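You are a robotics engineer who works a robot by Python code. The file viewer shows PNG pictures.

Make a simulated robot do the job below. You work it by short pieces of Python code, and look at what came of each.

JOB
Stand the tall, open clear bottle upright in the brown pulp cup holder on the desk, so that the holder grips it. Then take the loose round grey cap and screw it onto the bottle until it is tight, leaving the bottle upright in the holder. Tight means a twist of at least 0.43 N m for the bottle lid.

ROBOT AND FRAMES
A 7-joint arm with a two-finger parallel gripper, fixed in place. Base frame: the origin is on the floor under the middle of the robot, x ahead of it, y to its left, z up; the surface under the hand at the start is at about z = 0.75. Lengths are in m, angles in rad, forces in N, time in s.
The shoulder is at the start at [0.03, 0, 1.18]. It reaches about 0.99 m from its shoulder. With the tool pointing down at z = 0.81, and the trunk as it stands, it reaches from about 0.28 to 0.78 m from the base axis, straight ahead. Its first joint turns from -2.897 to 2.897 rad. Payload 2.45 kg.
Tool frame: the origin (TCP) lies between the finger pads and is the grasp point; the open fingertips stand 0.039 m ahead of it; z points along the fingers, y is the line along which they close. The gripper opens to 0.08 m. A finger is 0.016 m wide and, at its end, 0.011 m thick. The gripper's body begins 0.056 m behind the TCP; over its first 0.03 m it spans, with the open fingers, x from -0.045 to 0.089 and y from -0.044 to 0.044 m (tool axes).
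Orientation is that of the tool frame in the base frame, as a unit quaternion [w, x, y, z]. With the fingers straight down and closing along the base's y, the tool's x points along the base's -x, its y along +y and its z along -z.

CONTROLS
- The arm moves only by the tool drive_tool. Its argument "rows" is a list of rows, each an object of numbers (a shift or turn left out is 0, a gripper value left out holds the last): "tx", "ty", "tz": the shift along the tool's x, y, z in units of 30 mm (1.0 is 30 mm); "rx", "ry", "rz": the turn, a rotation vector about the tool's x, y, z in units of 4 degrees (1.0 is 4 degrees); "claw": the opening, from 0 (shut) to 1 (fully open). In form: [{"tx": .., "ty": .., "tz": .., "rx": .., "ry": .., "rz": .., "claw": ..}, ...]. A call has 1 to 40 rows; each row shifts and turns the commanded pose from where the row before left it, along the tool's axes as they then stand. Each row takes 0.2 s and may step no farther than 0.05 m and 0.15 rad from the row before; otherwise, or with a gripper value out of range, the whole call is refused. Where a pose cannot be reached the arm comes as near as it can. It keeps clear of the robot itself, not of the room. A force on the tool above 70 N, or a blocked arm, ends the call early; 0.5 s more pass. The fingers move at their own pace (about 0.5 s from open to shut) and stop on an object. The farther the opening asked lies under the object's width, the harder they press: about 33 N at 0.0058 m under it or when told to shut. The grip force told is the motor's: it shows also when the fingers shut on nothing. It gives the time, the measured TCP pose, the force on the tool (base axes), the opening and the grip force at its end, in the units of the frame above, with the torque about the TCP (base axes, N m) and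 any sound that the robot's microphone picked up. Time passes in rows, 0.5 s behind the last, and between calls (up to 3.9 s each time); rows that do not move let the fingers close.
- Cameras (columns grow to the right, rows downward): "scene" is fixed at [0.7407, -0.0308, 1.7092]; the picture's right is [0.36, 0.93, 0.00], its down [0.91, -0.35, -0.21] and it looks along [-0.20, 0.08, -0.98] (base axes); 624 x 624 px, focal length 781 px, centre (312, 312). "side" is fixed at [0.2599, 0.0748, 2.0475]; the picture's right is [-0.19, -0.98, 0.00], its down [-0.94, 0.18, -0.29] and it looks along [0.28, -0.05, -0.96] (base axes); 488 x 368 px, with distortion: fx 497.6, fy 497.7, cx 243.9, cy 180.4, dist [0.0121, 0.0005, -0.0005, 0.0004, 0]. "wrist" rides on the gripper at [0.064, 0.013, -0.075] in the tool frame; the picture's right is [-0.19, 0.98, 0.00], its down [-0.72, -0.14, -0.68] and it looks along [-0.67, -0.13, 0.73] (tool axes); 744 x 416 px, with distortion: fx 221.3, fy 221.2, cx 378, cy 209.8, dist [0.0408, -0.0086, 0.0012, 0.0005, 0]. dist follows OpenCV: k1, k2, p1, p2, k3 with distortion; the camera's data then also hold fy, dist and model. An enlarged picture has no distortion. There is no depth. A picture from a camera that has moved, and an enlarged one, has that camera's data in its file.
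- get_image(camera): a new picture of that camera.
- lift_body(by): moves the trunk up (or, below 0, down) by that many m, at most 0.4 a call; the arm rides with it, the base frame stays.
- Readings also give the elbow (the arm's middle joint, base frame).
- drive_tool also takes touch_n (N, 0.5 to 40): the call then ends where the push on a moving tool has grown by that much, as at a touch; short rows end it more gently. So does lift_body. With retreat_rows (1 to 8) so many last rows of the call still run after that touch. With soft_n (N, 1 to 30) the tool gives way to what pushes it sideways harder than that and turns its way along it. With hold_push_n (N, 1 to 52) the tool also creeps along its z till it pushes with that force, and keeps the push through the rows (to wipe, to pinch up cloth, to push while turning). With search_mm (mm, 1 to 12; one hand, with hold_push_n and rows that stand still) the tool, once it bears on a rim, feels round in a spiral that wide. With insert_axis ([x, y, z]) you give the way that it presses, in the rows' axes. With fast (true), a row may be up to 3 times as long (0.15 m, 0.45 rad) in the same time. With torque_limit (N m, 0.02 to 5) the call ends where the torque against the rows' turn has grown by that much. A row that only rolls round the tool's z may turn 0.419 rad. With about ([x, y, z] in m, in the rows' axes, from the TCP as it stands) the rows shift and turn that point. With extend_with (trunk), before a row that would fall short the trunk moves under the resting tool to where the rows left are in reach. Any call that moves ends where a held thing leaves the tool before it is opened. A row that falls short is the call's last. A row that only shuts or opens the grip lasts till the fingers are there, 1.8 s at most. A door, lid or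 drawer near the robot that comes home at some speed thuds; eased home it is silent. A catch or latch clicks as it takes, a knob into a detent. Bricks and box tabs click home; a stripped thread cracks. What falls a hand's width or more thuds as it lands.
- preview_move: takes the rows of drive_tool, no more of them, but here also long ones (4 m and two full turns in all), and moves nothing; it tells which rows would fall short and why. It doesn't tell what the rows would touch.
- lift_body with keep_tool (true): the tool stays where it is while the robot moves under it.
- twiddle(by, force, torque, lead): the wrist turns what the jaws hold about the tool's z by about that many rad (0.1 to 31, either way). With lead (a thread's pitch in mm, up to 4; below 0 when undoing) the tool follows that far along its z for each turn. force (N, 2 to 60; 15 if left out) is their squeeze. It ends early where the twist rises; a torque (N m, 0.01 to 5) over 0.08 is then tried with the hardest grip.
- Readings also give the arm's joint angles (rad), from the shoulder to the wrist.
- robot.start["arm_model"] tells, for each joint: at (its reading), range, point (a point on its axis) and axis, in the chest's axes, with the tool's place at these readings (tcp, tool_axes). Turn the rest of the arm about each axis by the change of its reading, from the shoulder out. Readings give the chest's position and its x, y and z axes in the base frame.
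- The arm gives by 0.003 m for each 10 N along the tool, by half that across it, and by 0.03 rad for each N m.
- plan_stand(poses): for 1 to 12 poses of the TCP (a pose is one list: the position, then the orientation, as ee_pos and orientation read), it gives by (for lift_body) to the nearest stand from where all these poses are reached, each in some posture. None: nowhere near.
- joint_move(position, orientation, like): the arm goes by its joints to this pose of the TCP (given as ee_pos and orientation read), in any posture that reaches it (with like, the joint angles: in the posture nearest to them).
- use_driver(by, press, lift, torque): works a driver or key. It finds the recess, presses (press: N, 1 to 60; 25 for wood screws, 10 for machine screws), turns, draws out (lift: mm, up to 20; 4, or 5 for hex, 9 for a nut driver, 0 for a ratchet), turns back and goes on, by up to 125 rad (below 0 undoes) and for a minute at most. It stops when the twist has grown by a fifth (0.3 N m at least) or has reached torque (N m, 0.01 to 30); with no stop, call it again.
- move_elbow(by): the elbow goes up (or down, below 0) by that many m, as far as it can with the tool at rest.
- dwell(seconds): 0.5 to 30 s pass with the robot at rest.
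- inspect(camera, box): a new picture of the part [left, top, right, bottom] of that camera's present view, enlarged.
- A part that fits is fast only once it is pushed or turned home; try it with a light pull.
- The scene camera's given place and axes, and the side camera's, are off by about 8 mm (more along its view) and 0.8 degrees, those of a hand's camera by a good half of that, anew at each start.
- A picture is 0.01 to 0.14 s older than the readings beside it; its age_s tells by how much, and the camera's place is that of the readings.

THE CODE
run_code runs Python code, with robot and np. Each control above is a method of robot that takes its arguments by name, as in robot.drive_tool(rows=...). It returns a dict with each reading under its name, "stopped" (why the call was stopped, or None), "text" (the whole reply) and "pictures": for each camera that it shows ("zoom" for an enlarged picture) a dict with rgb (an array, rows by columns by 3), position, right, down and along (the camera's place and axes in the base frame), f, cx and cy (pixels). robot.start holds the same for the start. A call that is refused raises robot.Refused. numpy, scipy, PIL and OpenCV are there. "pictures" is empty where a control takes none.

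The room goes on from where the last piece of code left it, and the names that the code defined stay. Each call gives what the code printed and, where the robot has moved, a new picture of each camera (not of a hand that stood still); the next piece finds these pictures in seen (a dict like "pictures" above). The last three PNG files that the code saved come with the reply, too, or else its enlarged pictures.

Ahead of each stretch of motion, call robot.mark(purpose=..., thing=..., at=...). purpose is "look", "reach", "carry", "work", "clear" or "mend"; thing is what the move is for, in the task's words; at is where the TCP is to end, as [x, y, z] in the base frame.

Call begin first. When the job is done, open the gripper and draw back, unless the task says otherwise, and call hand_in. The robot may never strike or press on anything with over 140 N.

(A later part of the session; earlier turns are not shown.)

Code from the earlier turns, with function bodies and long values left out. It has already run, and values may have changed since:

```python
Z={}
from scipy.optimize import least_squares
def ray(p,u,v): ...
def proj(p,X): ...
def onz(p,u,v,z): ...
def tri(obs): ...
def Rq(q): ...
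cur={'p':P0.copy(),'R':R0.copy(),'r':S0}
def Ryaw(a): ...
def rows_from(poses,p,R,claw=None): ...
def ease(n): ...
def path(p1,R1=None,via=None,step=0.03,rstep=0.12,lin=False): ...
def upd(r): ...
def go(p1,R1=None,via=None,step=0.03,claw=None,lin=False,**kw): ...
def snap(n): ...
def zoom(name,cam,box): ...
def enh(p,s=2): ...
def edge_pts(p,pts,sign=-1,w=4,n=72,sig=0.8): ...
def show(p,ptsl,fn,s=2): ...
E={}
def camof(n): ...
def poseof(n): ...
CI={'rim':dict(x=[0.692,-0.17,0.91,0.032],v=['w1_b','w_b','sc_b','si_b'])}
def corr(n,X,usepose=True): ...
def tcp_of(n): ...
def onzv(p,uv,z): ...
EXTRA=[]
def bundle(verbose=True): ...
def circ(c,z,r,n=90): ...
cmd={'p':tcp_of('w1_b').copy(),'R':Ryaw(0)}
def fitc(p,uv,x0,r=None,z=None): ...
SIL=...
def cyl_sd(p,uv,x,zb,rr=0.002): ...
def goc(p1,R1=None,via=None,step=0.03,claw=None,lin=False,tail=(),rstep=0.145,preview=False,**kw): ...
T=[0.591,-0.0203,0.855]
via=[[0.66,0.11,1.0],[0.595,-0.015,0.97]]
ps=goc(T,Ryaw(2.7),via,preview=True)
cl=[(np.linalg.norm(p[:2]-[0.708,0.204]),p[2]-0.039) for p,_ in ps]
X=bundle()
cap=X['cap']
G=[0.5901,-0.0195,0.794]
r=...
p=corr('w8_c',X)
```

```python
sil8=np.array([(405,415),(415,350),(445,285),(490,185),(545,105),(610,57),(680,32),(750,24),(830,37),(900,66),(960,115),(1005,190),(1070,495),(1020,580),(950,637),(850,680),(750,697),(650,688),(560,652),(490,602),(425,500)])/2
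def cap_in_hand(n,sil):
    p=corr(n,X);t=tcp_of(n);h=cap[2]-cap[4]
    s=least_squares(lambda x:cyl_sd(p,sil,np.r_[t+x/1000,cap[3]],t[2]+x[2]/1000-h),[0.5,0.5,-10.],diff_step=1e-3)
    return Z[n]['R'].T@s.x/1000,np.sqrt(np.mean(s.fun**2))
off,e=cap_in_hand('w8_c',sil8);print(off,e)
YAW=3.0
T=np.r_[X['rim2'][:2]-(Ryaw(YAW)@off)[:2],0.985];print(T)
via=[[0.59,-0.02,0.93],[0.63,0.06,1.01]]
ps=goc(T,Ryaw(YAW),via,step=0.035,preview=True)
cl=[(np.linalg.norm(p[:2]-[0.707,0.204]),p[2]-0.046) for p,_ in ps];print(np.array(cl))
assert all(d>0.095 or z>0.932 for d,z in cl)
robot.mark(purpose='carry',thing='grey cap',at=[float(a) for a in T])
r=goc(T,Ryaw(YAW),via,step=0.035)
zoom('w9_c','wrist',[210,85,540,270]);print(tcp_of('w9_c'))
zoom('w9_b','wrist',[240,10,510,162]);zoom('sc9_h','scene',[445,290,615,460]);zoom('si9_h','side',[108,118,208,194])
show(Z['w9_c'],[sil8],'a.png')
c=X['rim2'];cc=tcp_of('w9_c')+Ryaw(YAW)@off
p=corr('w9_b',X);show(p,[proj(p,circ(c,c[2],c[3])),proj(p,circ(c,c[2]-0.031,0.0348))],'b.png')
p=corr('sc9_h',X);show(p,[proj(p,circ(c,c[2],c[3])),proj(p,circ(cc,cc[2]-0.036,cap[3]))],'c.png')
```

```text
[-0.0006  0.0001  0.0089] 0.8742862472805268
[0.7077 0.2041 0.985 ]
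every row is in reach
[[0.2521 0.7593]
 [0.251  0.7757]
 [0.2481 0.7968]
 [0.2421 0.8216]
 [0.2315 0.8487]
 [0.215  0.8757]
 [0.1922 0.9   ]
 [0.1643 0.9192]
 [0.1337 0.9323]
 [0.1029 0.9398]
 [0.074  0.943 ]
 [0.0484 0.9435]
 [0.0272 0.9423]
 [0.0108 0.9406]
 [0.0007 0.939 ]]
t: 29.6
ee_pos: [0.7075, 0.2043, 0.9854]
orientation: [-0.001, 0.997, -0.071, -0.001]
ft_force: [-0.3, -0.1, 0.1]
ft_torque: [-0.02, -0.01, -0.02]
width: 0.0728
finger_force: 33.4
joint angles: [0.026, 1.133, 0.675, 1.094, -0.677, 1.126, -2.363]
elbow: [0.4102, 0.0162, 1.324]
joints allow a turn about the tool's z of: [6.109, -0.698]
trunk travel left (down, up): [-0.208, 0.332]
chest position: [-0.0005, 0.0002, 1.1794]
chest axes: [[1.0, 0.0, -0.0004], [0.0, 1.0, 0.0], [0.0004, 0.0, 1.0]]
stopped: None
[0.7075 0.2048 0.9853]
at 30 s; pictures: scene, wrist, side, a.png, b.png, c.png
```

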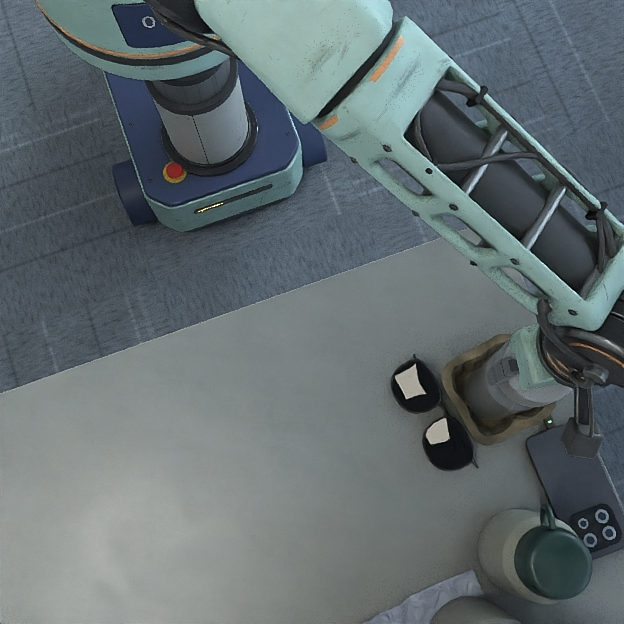

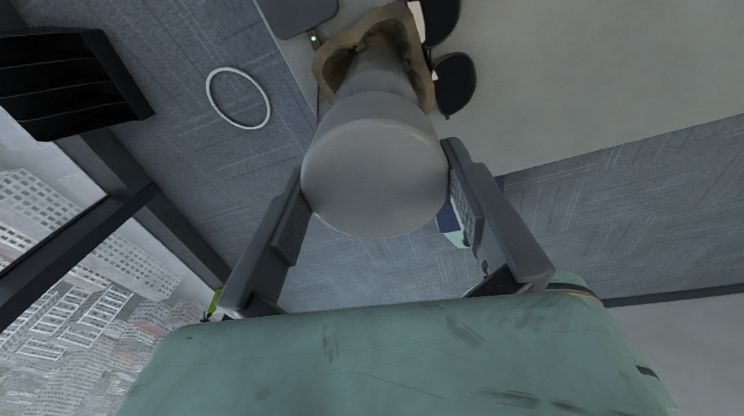

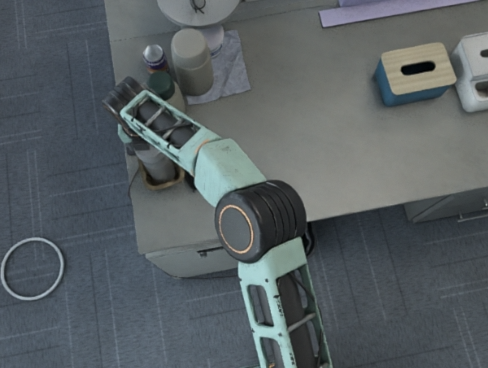

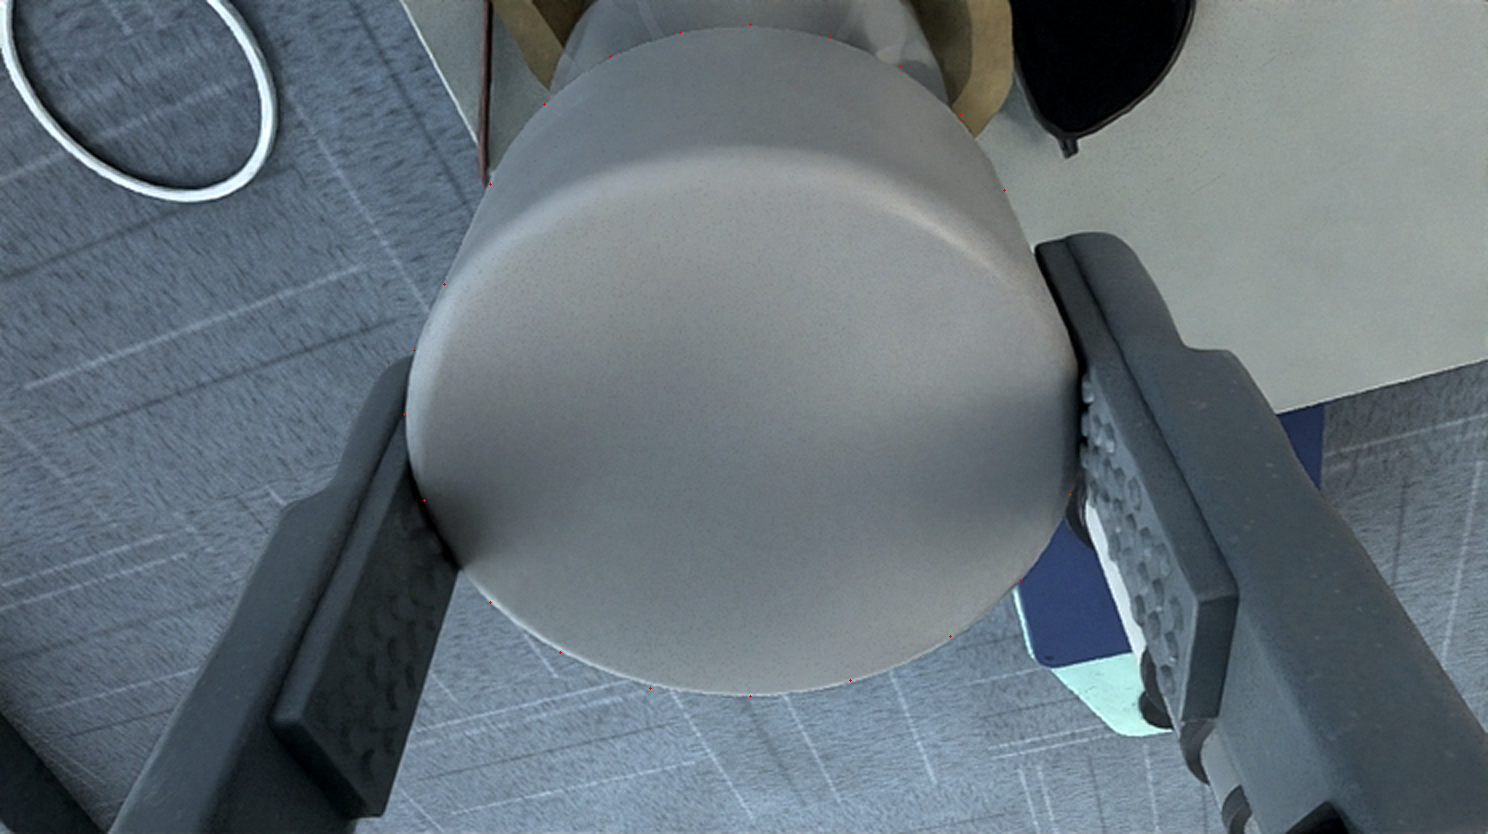

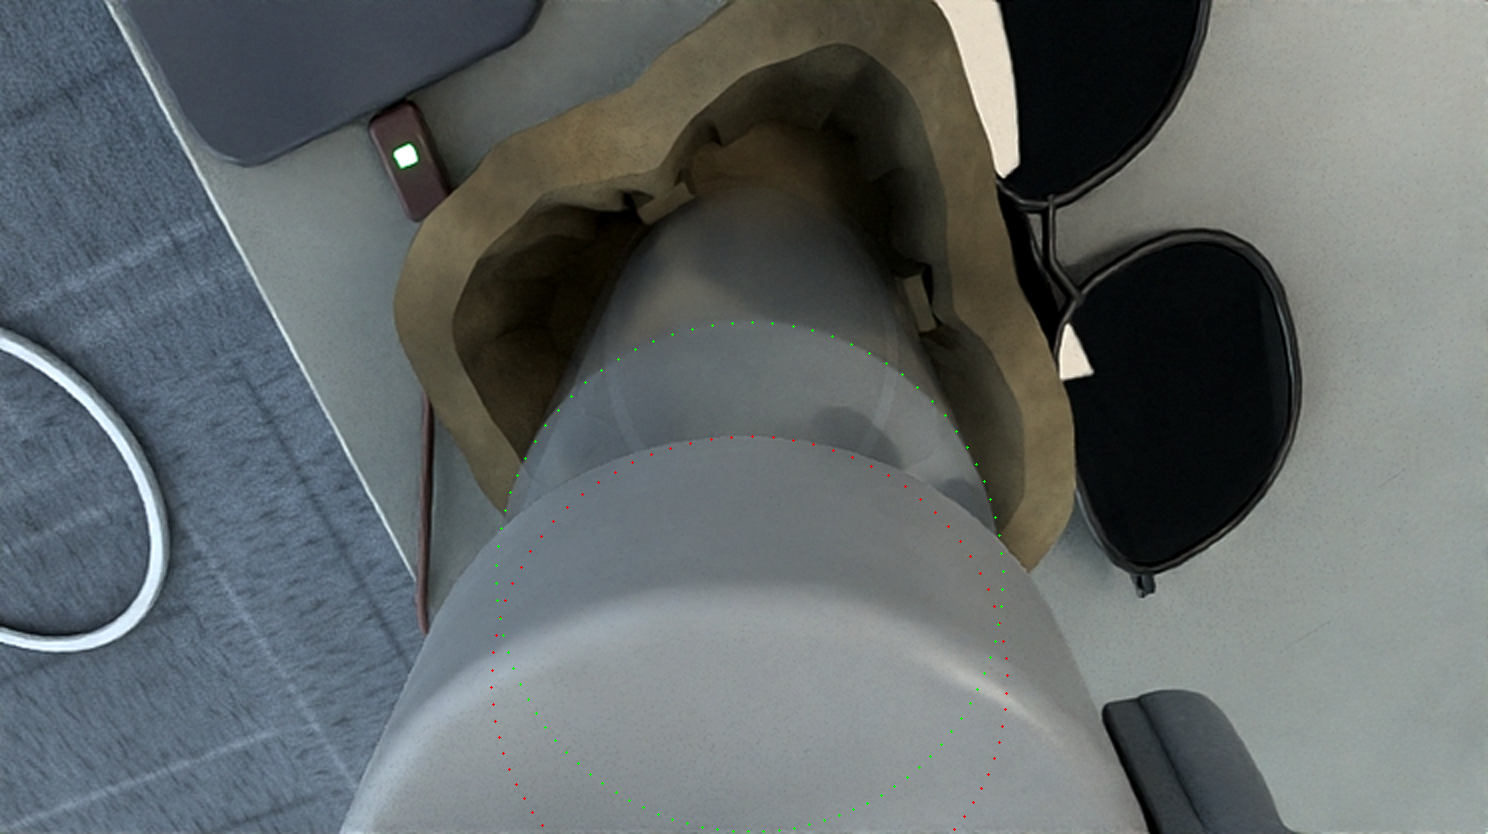

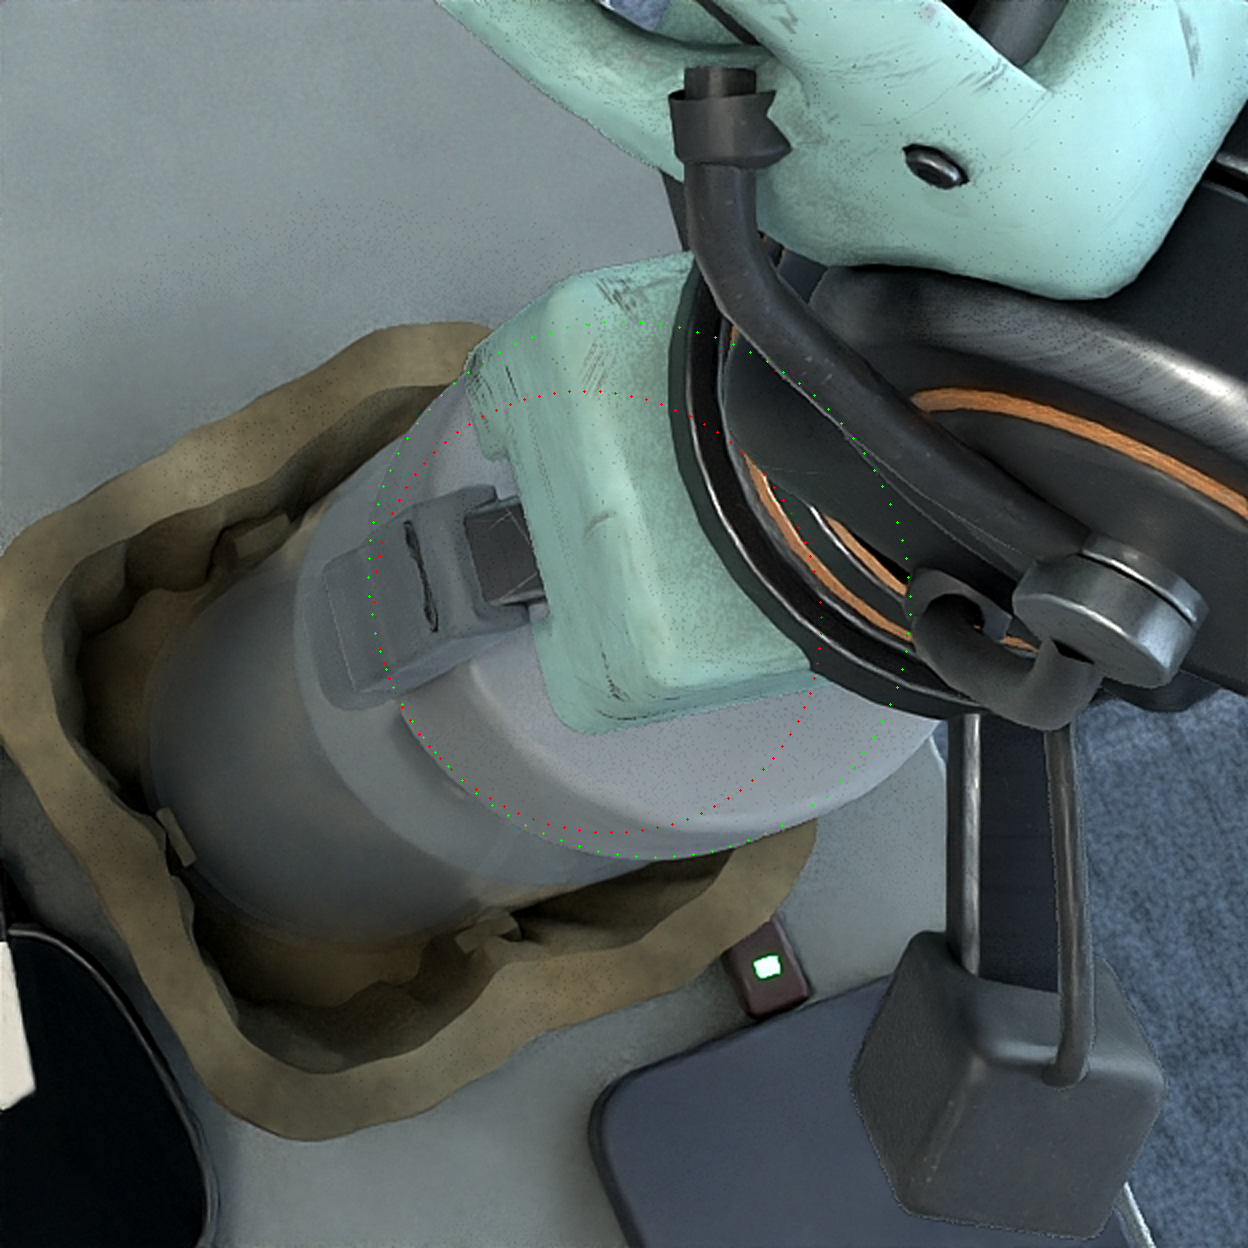

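```python
cmd['p']=np.array([0.7076,0.2046,0.9852])
T=[0.7077,0.2041,0.930]
robot.mark(purpose='carry',thing='grey cap',at=[0.7077,0.2041,0.938])
r=goc(T,via=[[0.7077,0.2041,0.98]],step=0.004,lin=True,touch_n=5)
zoom('w10_b','wrist',[200,20,560,250]);print(tcp_of('w10_b'));zoom('sc10_h','scene',[425,300,595,470]);
```

```text
t: 31.6
ee_pos: [0.7082, 0.2039, 0.9657]
orientation: [-0.001, 0.997, -0.071, -0.001]
ft_force: [0.4, 0.7, 3.2]
ft_torque: [-0.01, 0.09, -0.02]
width: 0.0728
finger_force: 33.2
joint angles: [0.021, 1.162, 0.663, 1.087, -0.684, 1.101, -2.363]
elbow: [0.4154, 0.0157, 1.3107]
joints allow a turn about the tool's z of: [6.109, -0.698]
trunk travel left (down, up): [-0.209, 0.331]
chest position: [-0.0008, 0.0002, 1.1794]
chest axes: [[1.0, 0.0, -0.0001], [0.0, 1.0, 0.0], [0.0001, 0.0, 1.0]]
stopped in row 8: the force on the tool changed by as much as was asked; the commanded pose now lies on the row's line, as far along as the tool got
stopped: stopped in row 8: the force on the tool changed by as much as was asked; the commanded pose now lies on the row's line, as far along as the tool got
[0.7086 0.2039 0.9654]
at 32 s; pictures: scene, wrist, side, 061_zoom.png, 062_zoom.png
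```

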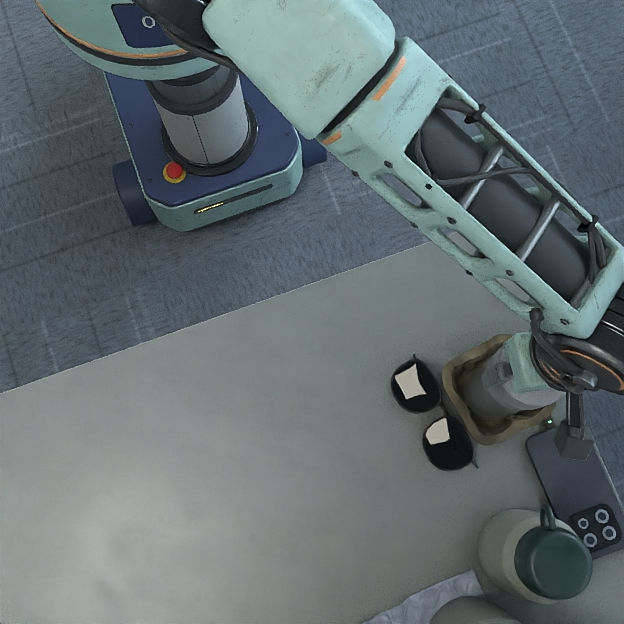

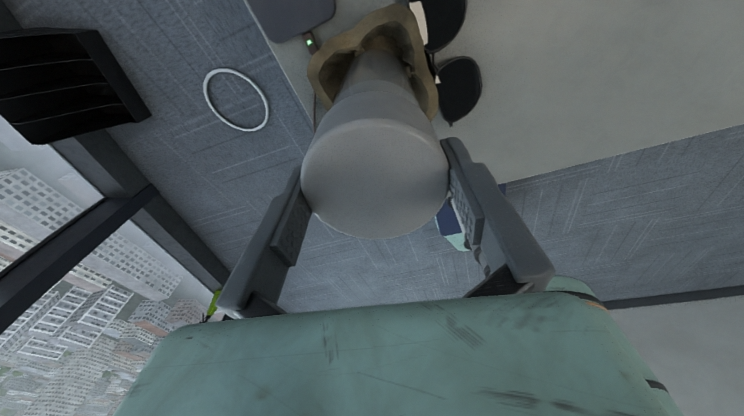

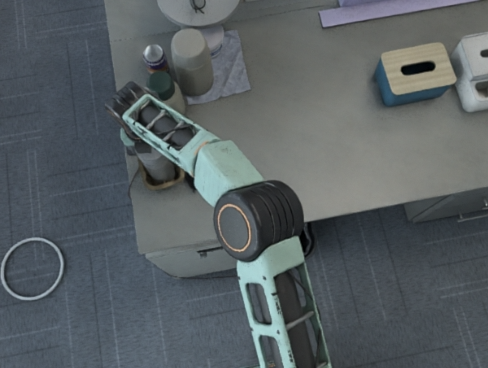

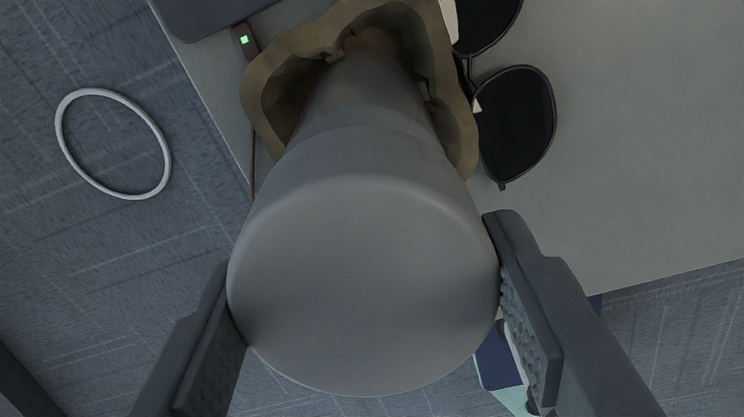

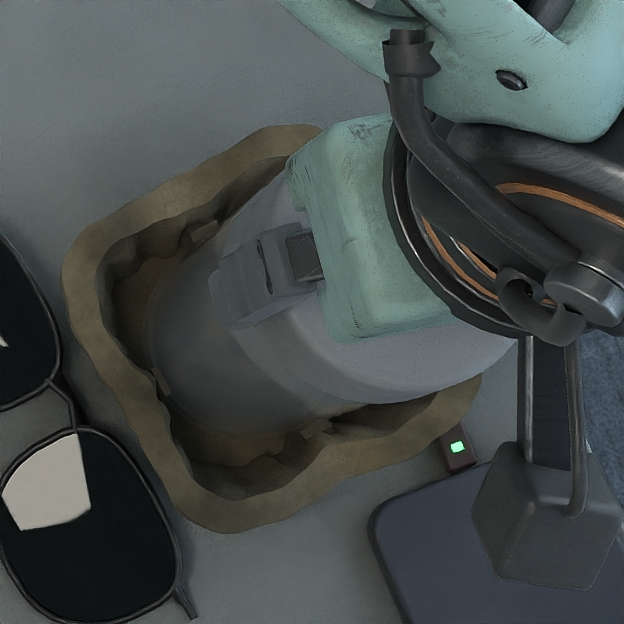

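```python
zoom('w10_z','wrist',[300,50,450,134]);zoom('sc10_z','scene',[465,325,575,435])
c=X['rim2'];cc=tcp_of('w10_z')+Ryaw(YAW)@off;print(cc,c)
p=corr('w10_z',X);show(p,[proj(p,circ(c,c[2],c[3])),proj(p,circ(c,c[2]-0.031,0.0348)),proj(p,circ(cc,cc[2]-0.036,cap[3]))],'b.png')
p=corr('sc10_z',X);show(p,[proj(p,circ(c,c[2],c[3])),proj(p,circ(c,c[2]-0.031,0.0348)),proj(p,circ(cc,cc[2]-0.036,cap[3]))],'c.png')
p=corr('sc7_h',X);show(p,[proj(p,circ(c,c[2],c[3])),proj(p,circ(c,c[2]-0.031,0.0348))],'a.png')
print(robot.get_image(camera='wrist')['text'])
```

```text
[0.708  0.204  0.9565] [0.7071 0.2041 0.9212 0.0307]
taken
at 32 s; pictures: b.png, c.png, a.png
```

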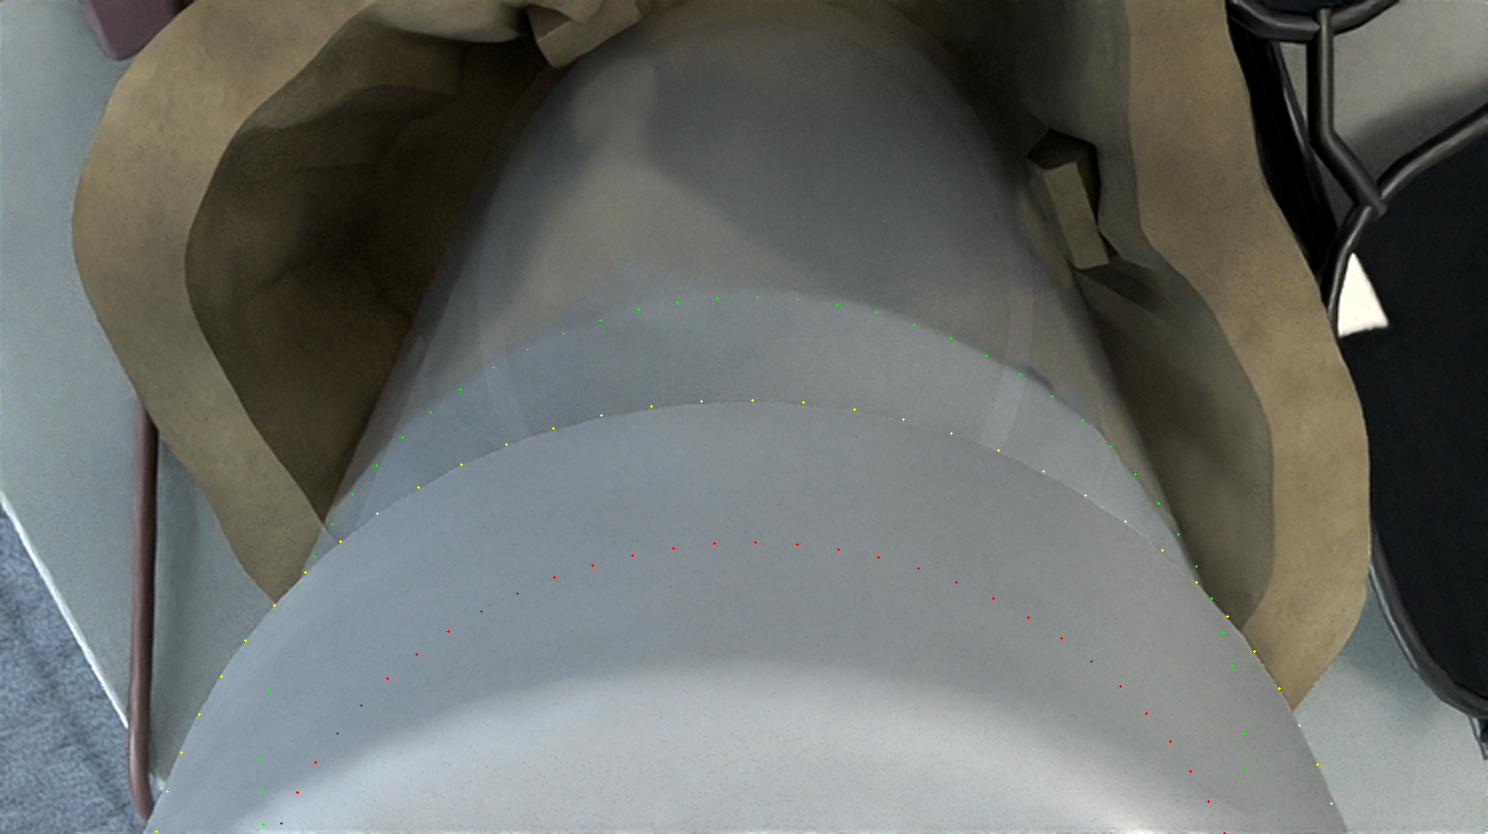

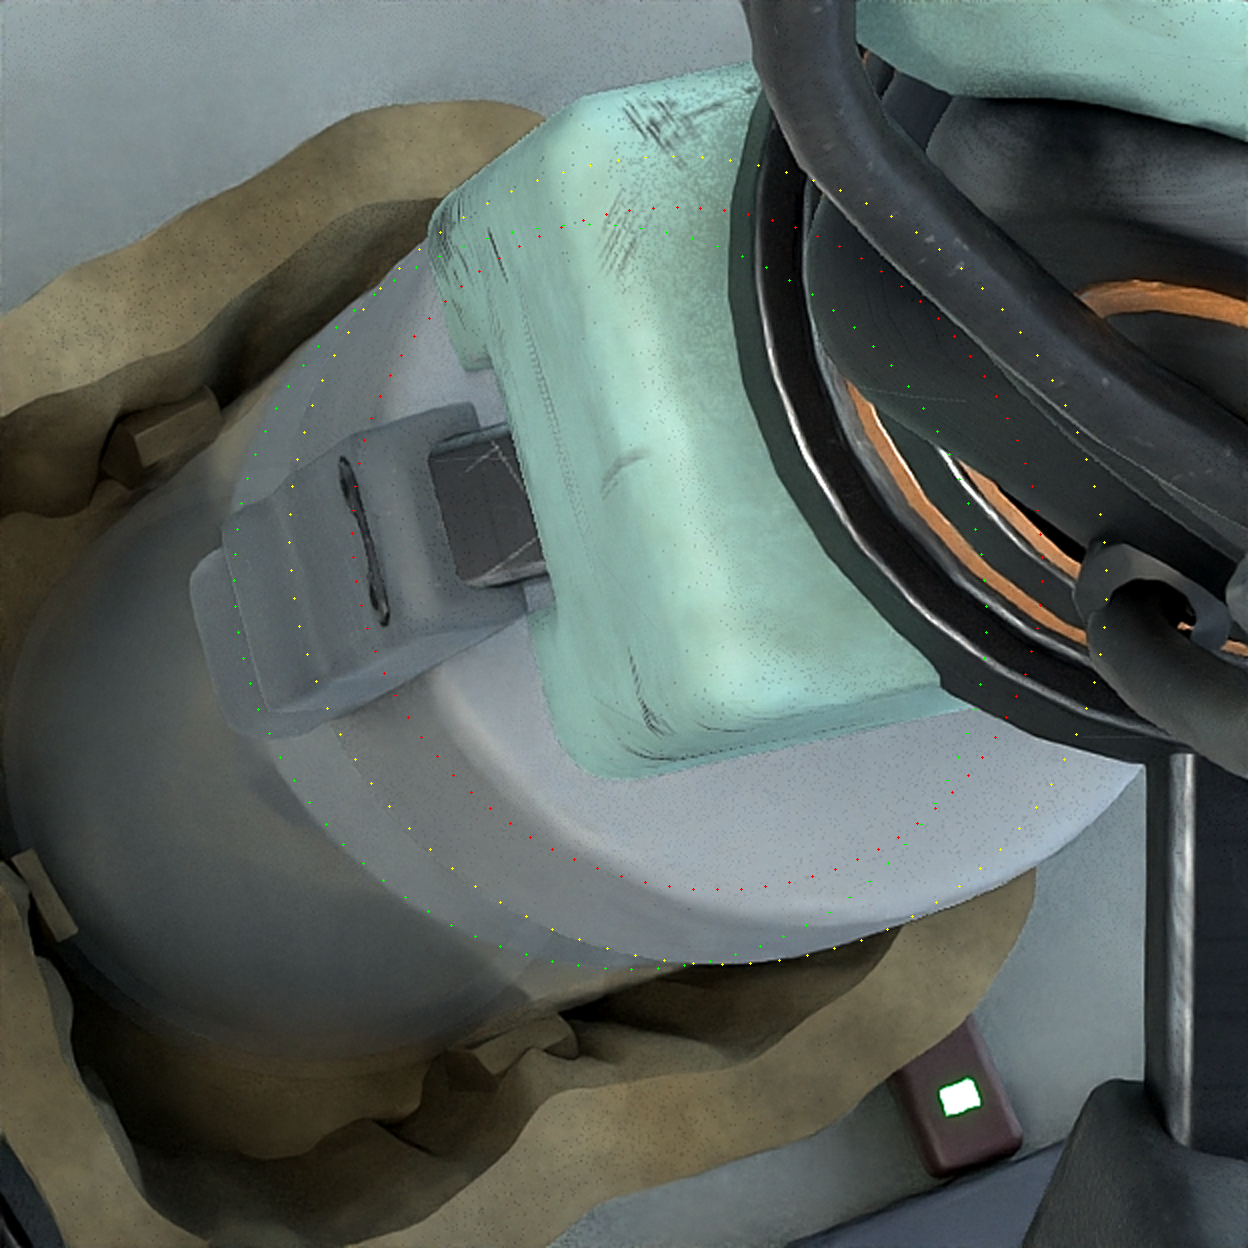

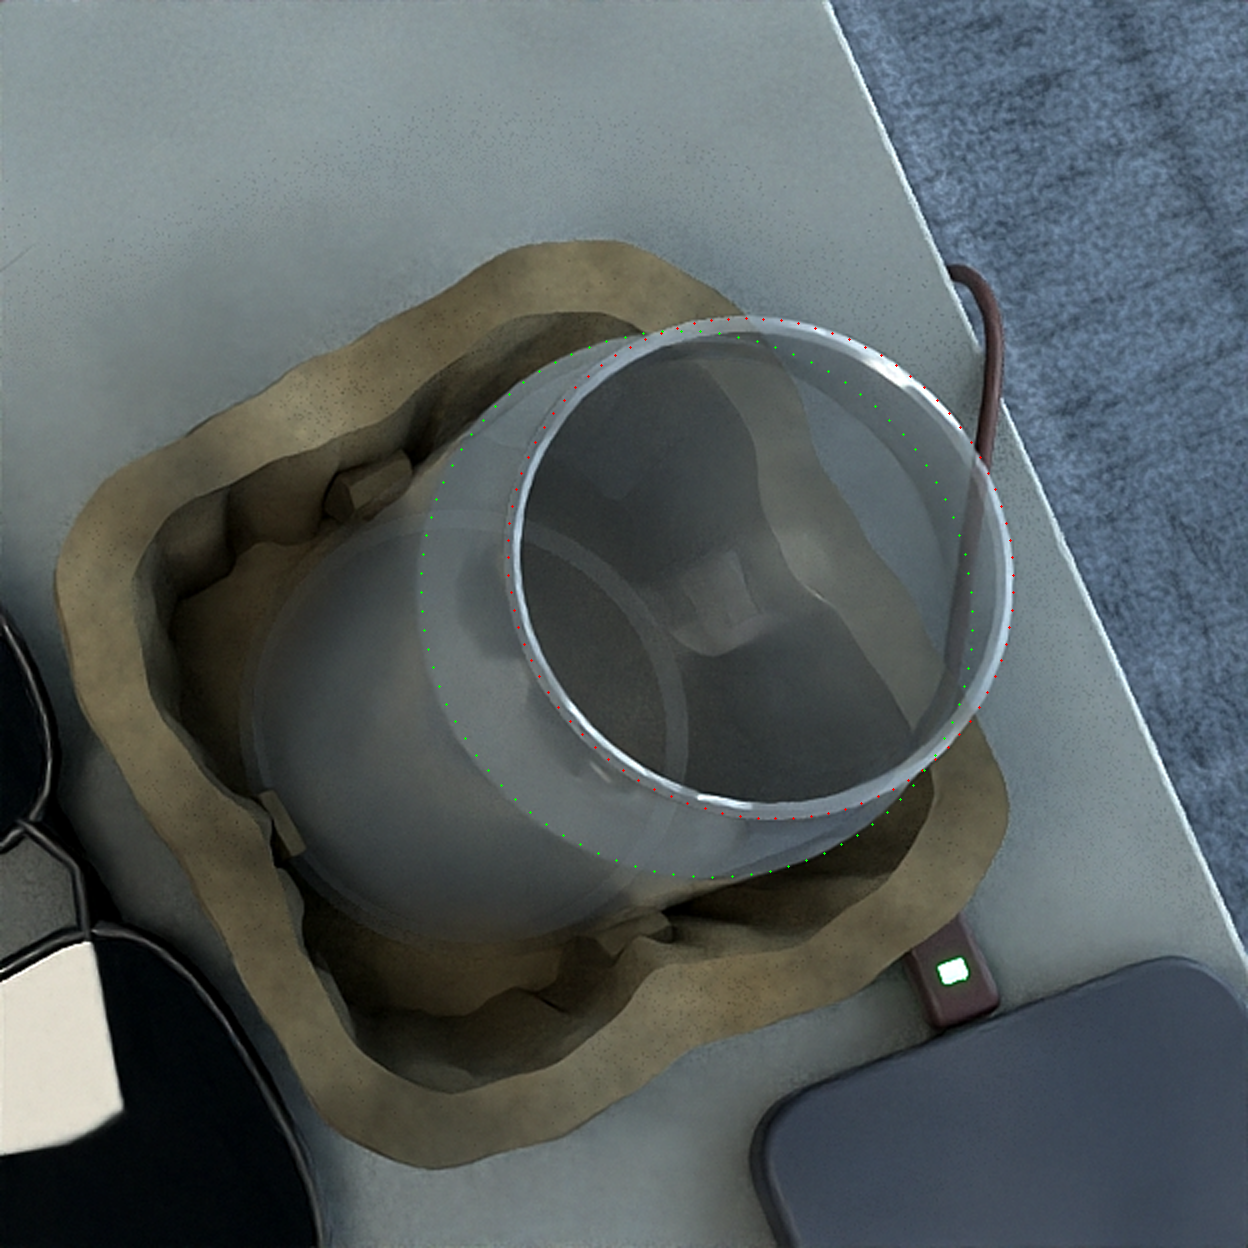

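```python
Rc=Ryaw(YAW)
def wrow(d,R=None):
    t=(Rc if R is None else R).T@np.array(d,float)/0.03; return dict(tx=float(t[0]),ty=float(t[1]),tz=float(t[2]))
robot.mark(purpose='carry',thing='grey cap',at=[0.7072,0.204,0.94])
r=upd(robot.drive_tool(rows=[wrow([-0.0012,0.0001,0.0008])]+[wrow([0,0,-0.0015])]*2+[wrow([0,0,-0.003])]*10,touch_n=5))
zoom('w11_z','wrist',[300,50,450,134]);print(tcp_of('w11_z'));zoom('sc11_z','scene',[465,325,575,435]);
```

```text
t: 33.2
ee_pos: [0.707, 0.2034, 0.9648]
orientation: [-0.001, 0.997, -0.071, 0.0]
ft_force: [0.2, -0.1, -0.1]
ft_torque: [0.02, 0.01, 0.0]
width: 0.0728
finger_force: 32.6
joint angles: [0.021, 1.157, 0.661, 1.098, -0.684, 1.094, -2.36]
elbow: [0.4162, 0.0168, 1.3116]
joints allow a turn about the tool's z of: [6.109, -0.698]
trunk travel left (down, up): [-0.209, 0.331]
chest position: [-0.0006, 0.0001, 1.1794]
chest axes: [[1.0, 0.0, -0.0004], [0.0, 1.0, 0.0], [0.0004, 0.0, 1.0]]
stopped in row 5: the force on the tool changed by as much as was asked; the commanded pose now lies on the row's line, as far along as the tool got
[0.7077 0.2039 0.9646]
at 33 s; pictures: scene, wrist, side, 068_zoom.png, 069_zoom.png
```

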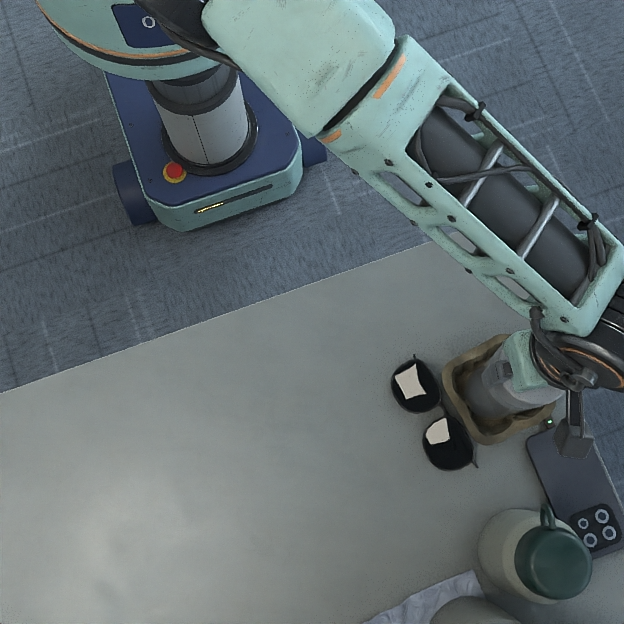

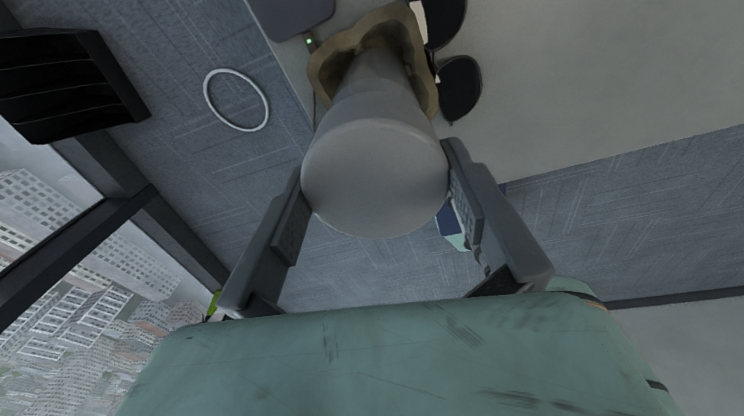

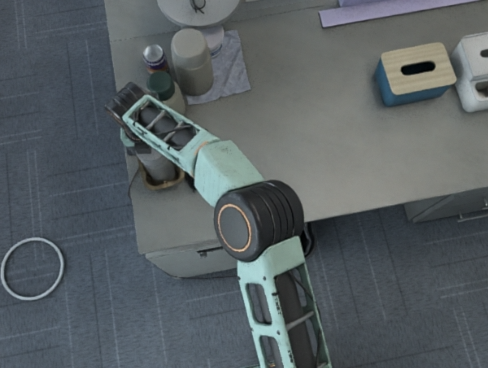

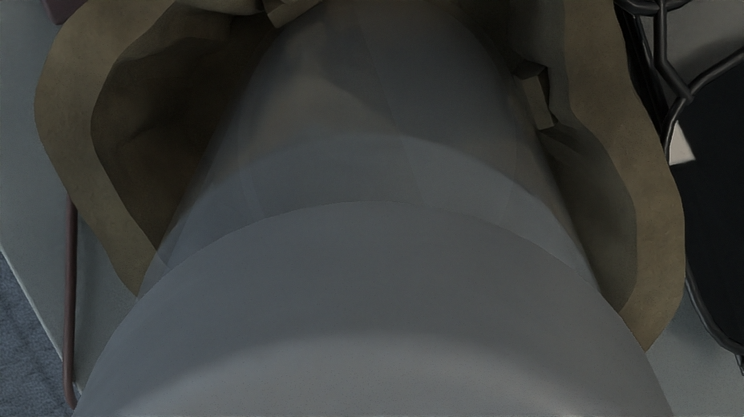

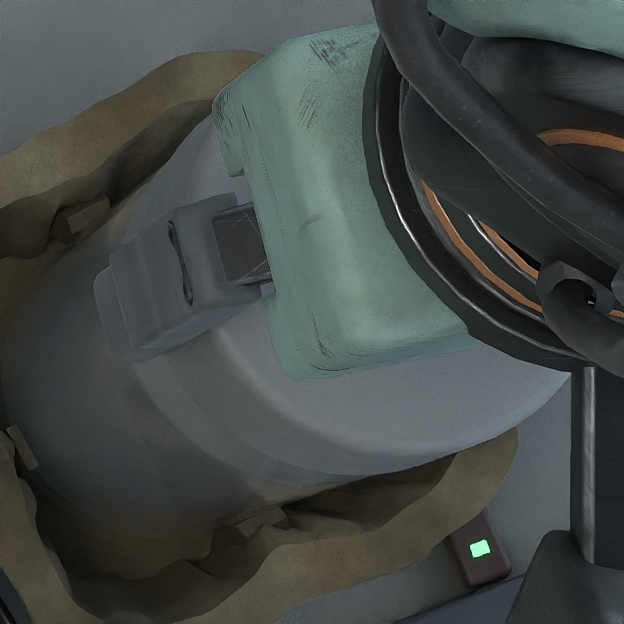

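```python
def ov(nw,ns,yaw=None):
    c=X['rim2'];cc=tcp_of(nw)+Z[nw]['R']@off;print(cc,c)
    for n,fn in ((nw,'b.png'),(ns,'c.png')):
        p=corr(n,X);show(p,[proj(p,circ(c,c[2],c[3])),proj(p,circ(c,c[2]-0.031,0.0348)),proj(p,circ(cc,cc[2]-0.036,cap[3]))],fn)
ov('w11_z','sc11_z')
```

```text
[0.7071 0.2039 0.9556] [0.7071 0.2041 0.9212 0.0307]
at 33 s; pictures: b.png, c.png
```

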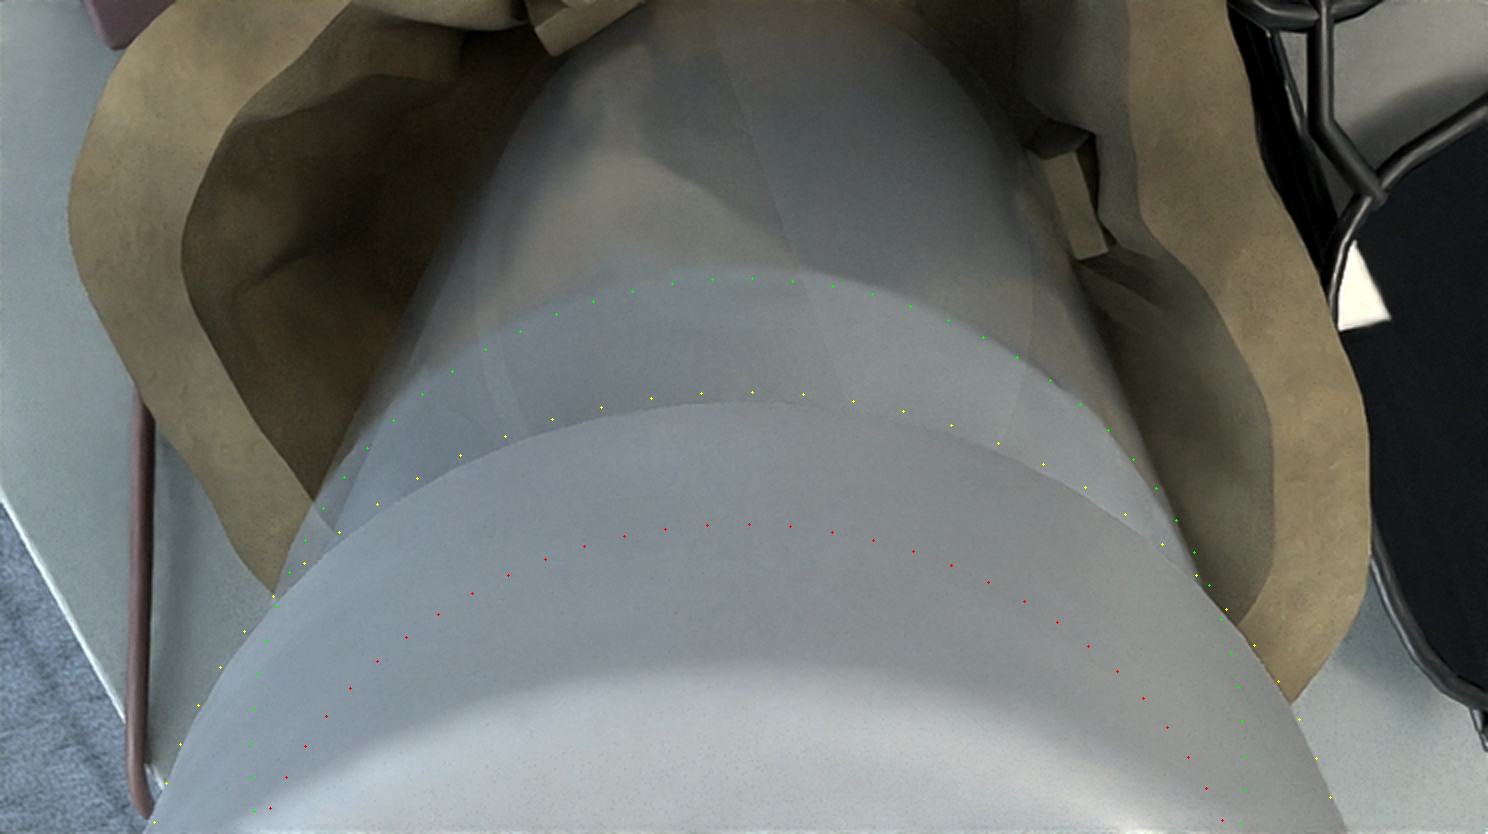

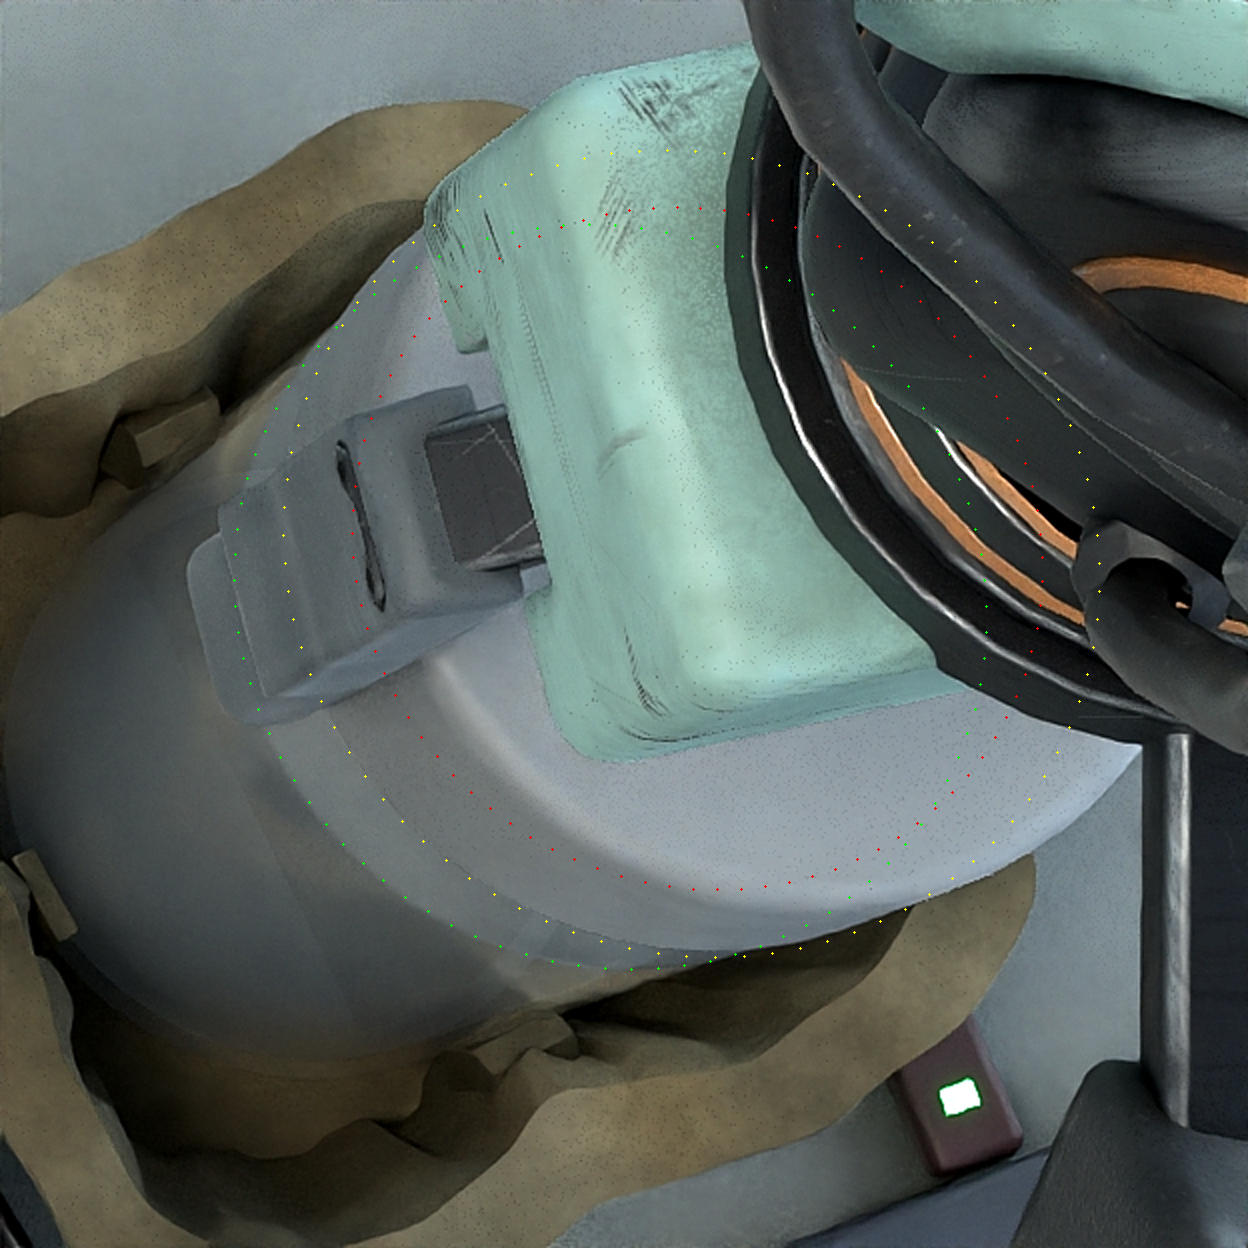

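```python
robot.mark(purpose='work',thing='grey cap',at=[0.7075,0.204,0.94])
r=upd(robot.drive_tool(rows=[{}]*6,hold_push_n=7))
zoom('w12_z','wrist',[300,50,450,134]);print(tcp_of('w12_z'));zoom('sc12_z','scene',[465,325,575,435]);ov('w12_z','sc12_z')
```

```text
t: 34.8
ee_pos: [0.707, 0.203, 0.9491]
orientation: [0.001, 0.997, -0.071, 0.001]
ft_force: [-0.4, 0.4, 4.1]
mean force: [0.18, 0.06, 0.31]
ft_torque: [-0.07, 0.03, -0.03]
width: 0.0728
finger_force: 32.4
joint angles: [0.016, 1.178, 0.653, 1.094, -0.693, 1.075, -2.354]
elbow: [0.4192, 0.0164, 1.3046]
joints allow a turn about the tool's z of: [6.109, -0.698]
trunk travel left (down, up): [-0.209, 0.331]
chest position: [-0.001, 0.0001, 1.1795]
chest axes: [[1.0, 0.0, 0.0], [0.0, 1.0, 0.0], [0.0, 0.0, 1.0]]
[0.707  0.2039 0.9494]
[0.7064 0.2039 0.9404] [0.7071 0.2041 0.9212 0.0307]
at 35 s; pictures: scene, wrist, side, b.png, c.png
```

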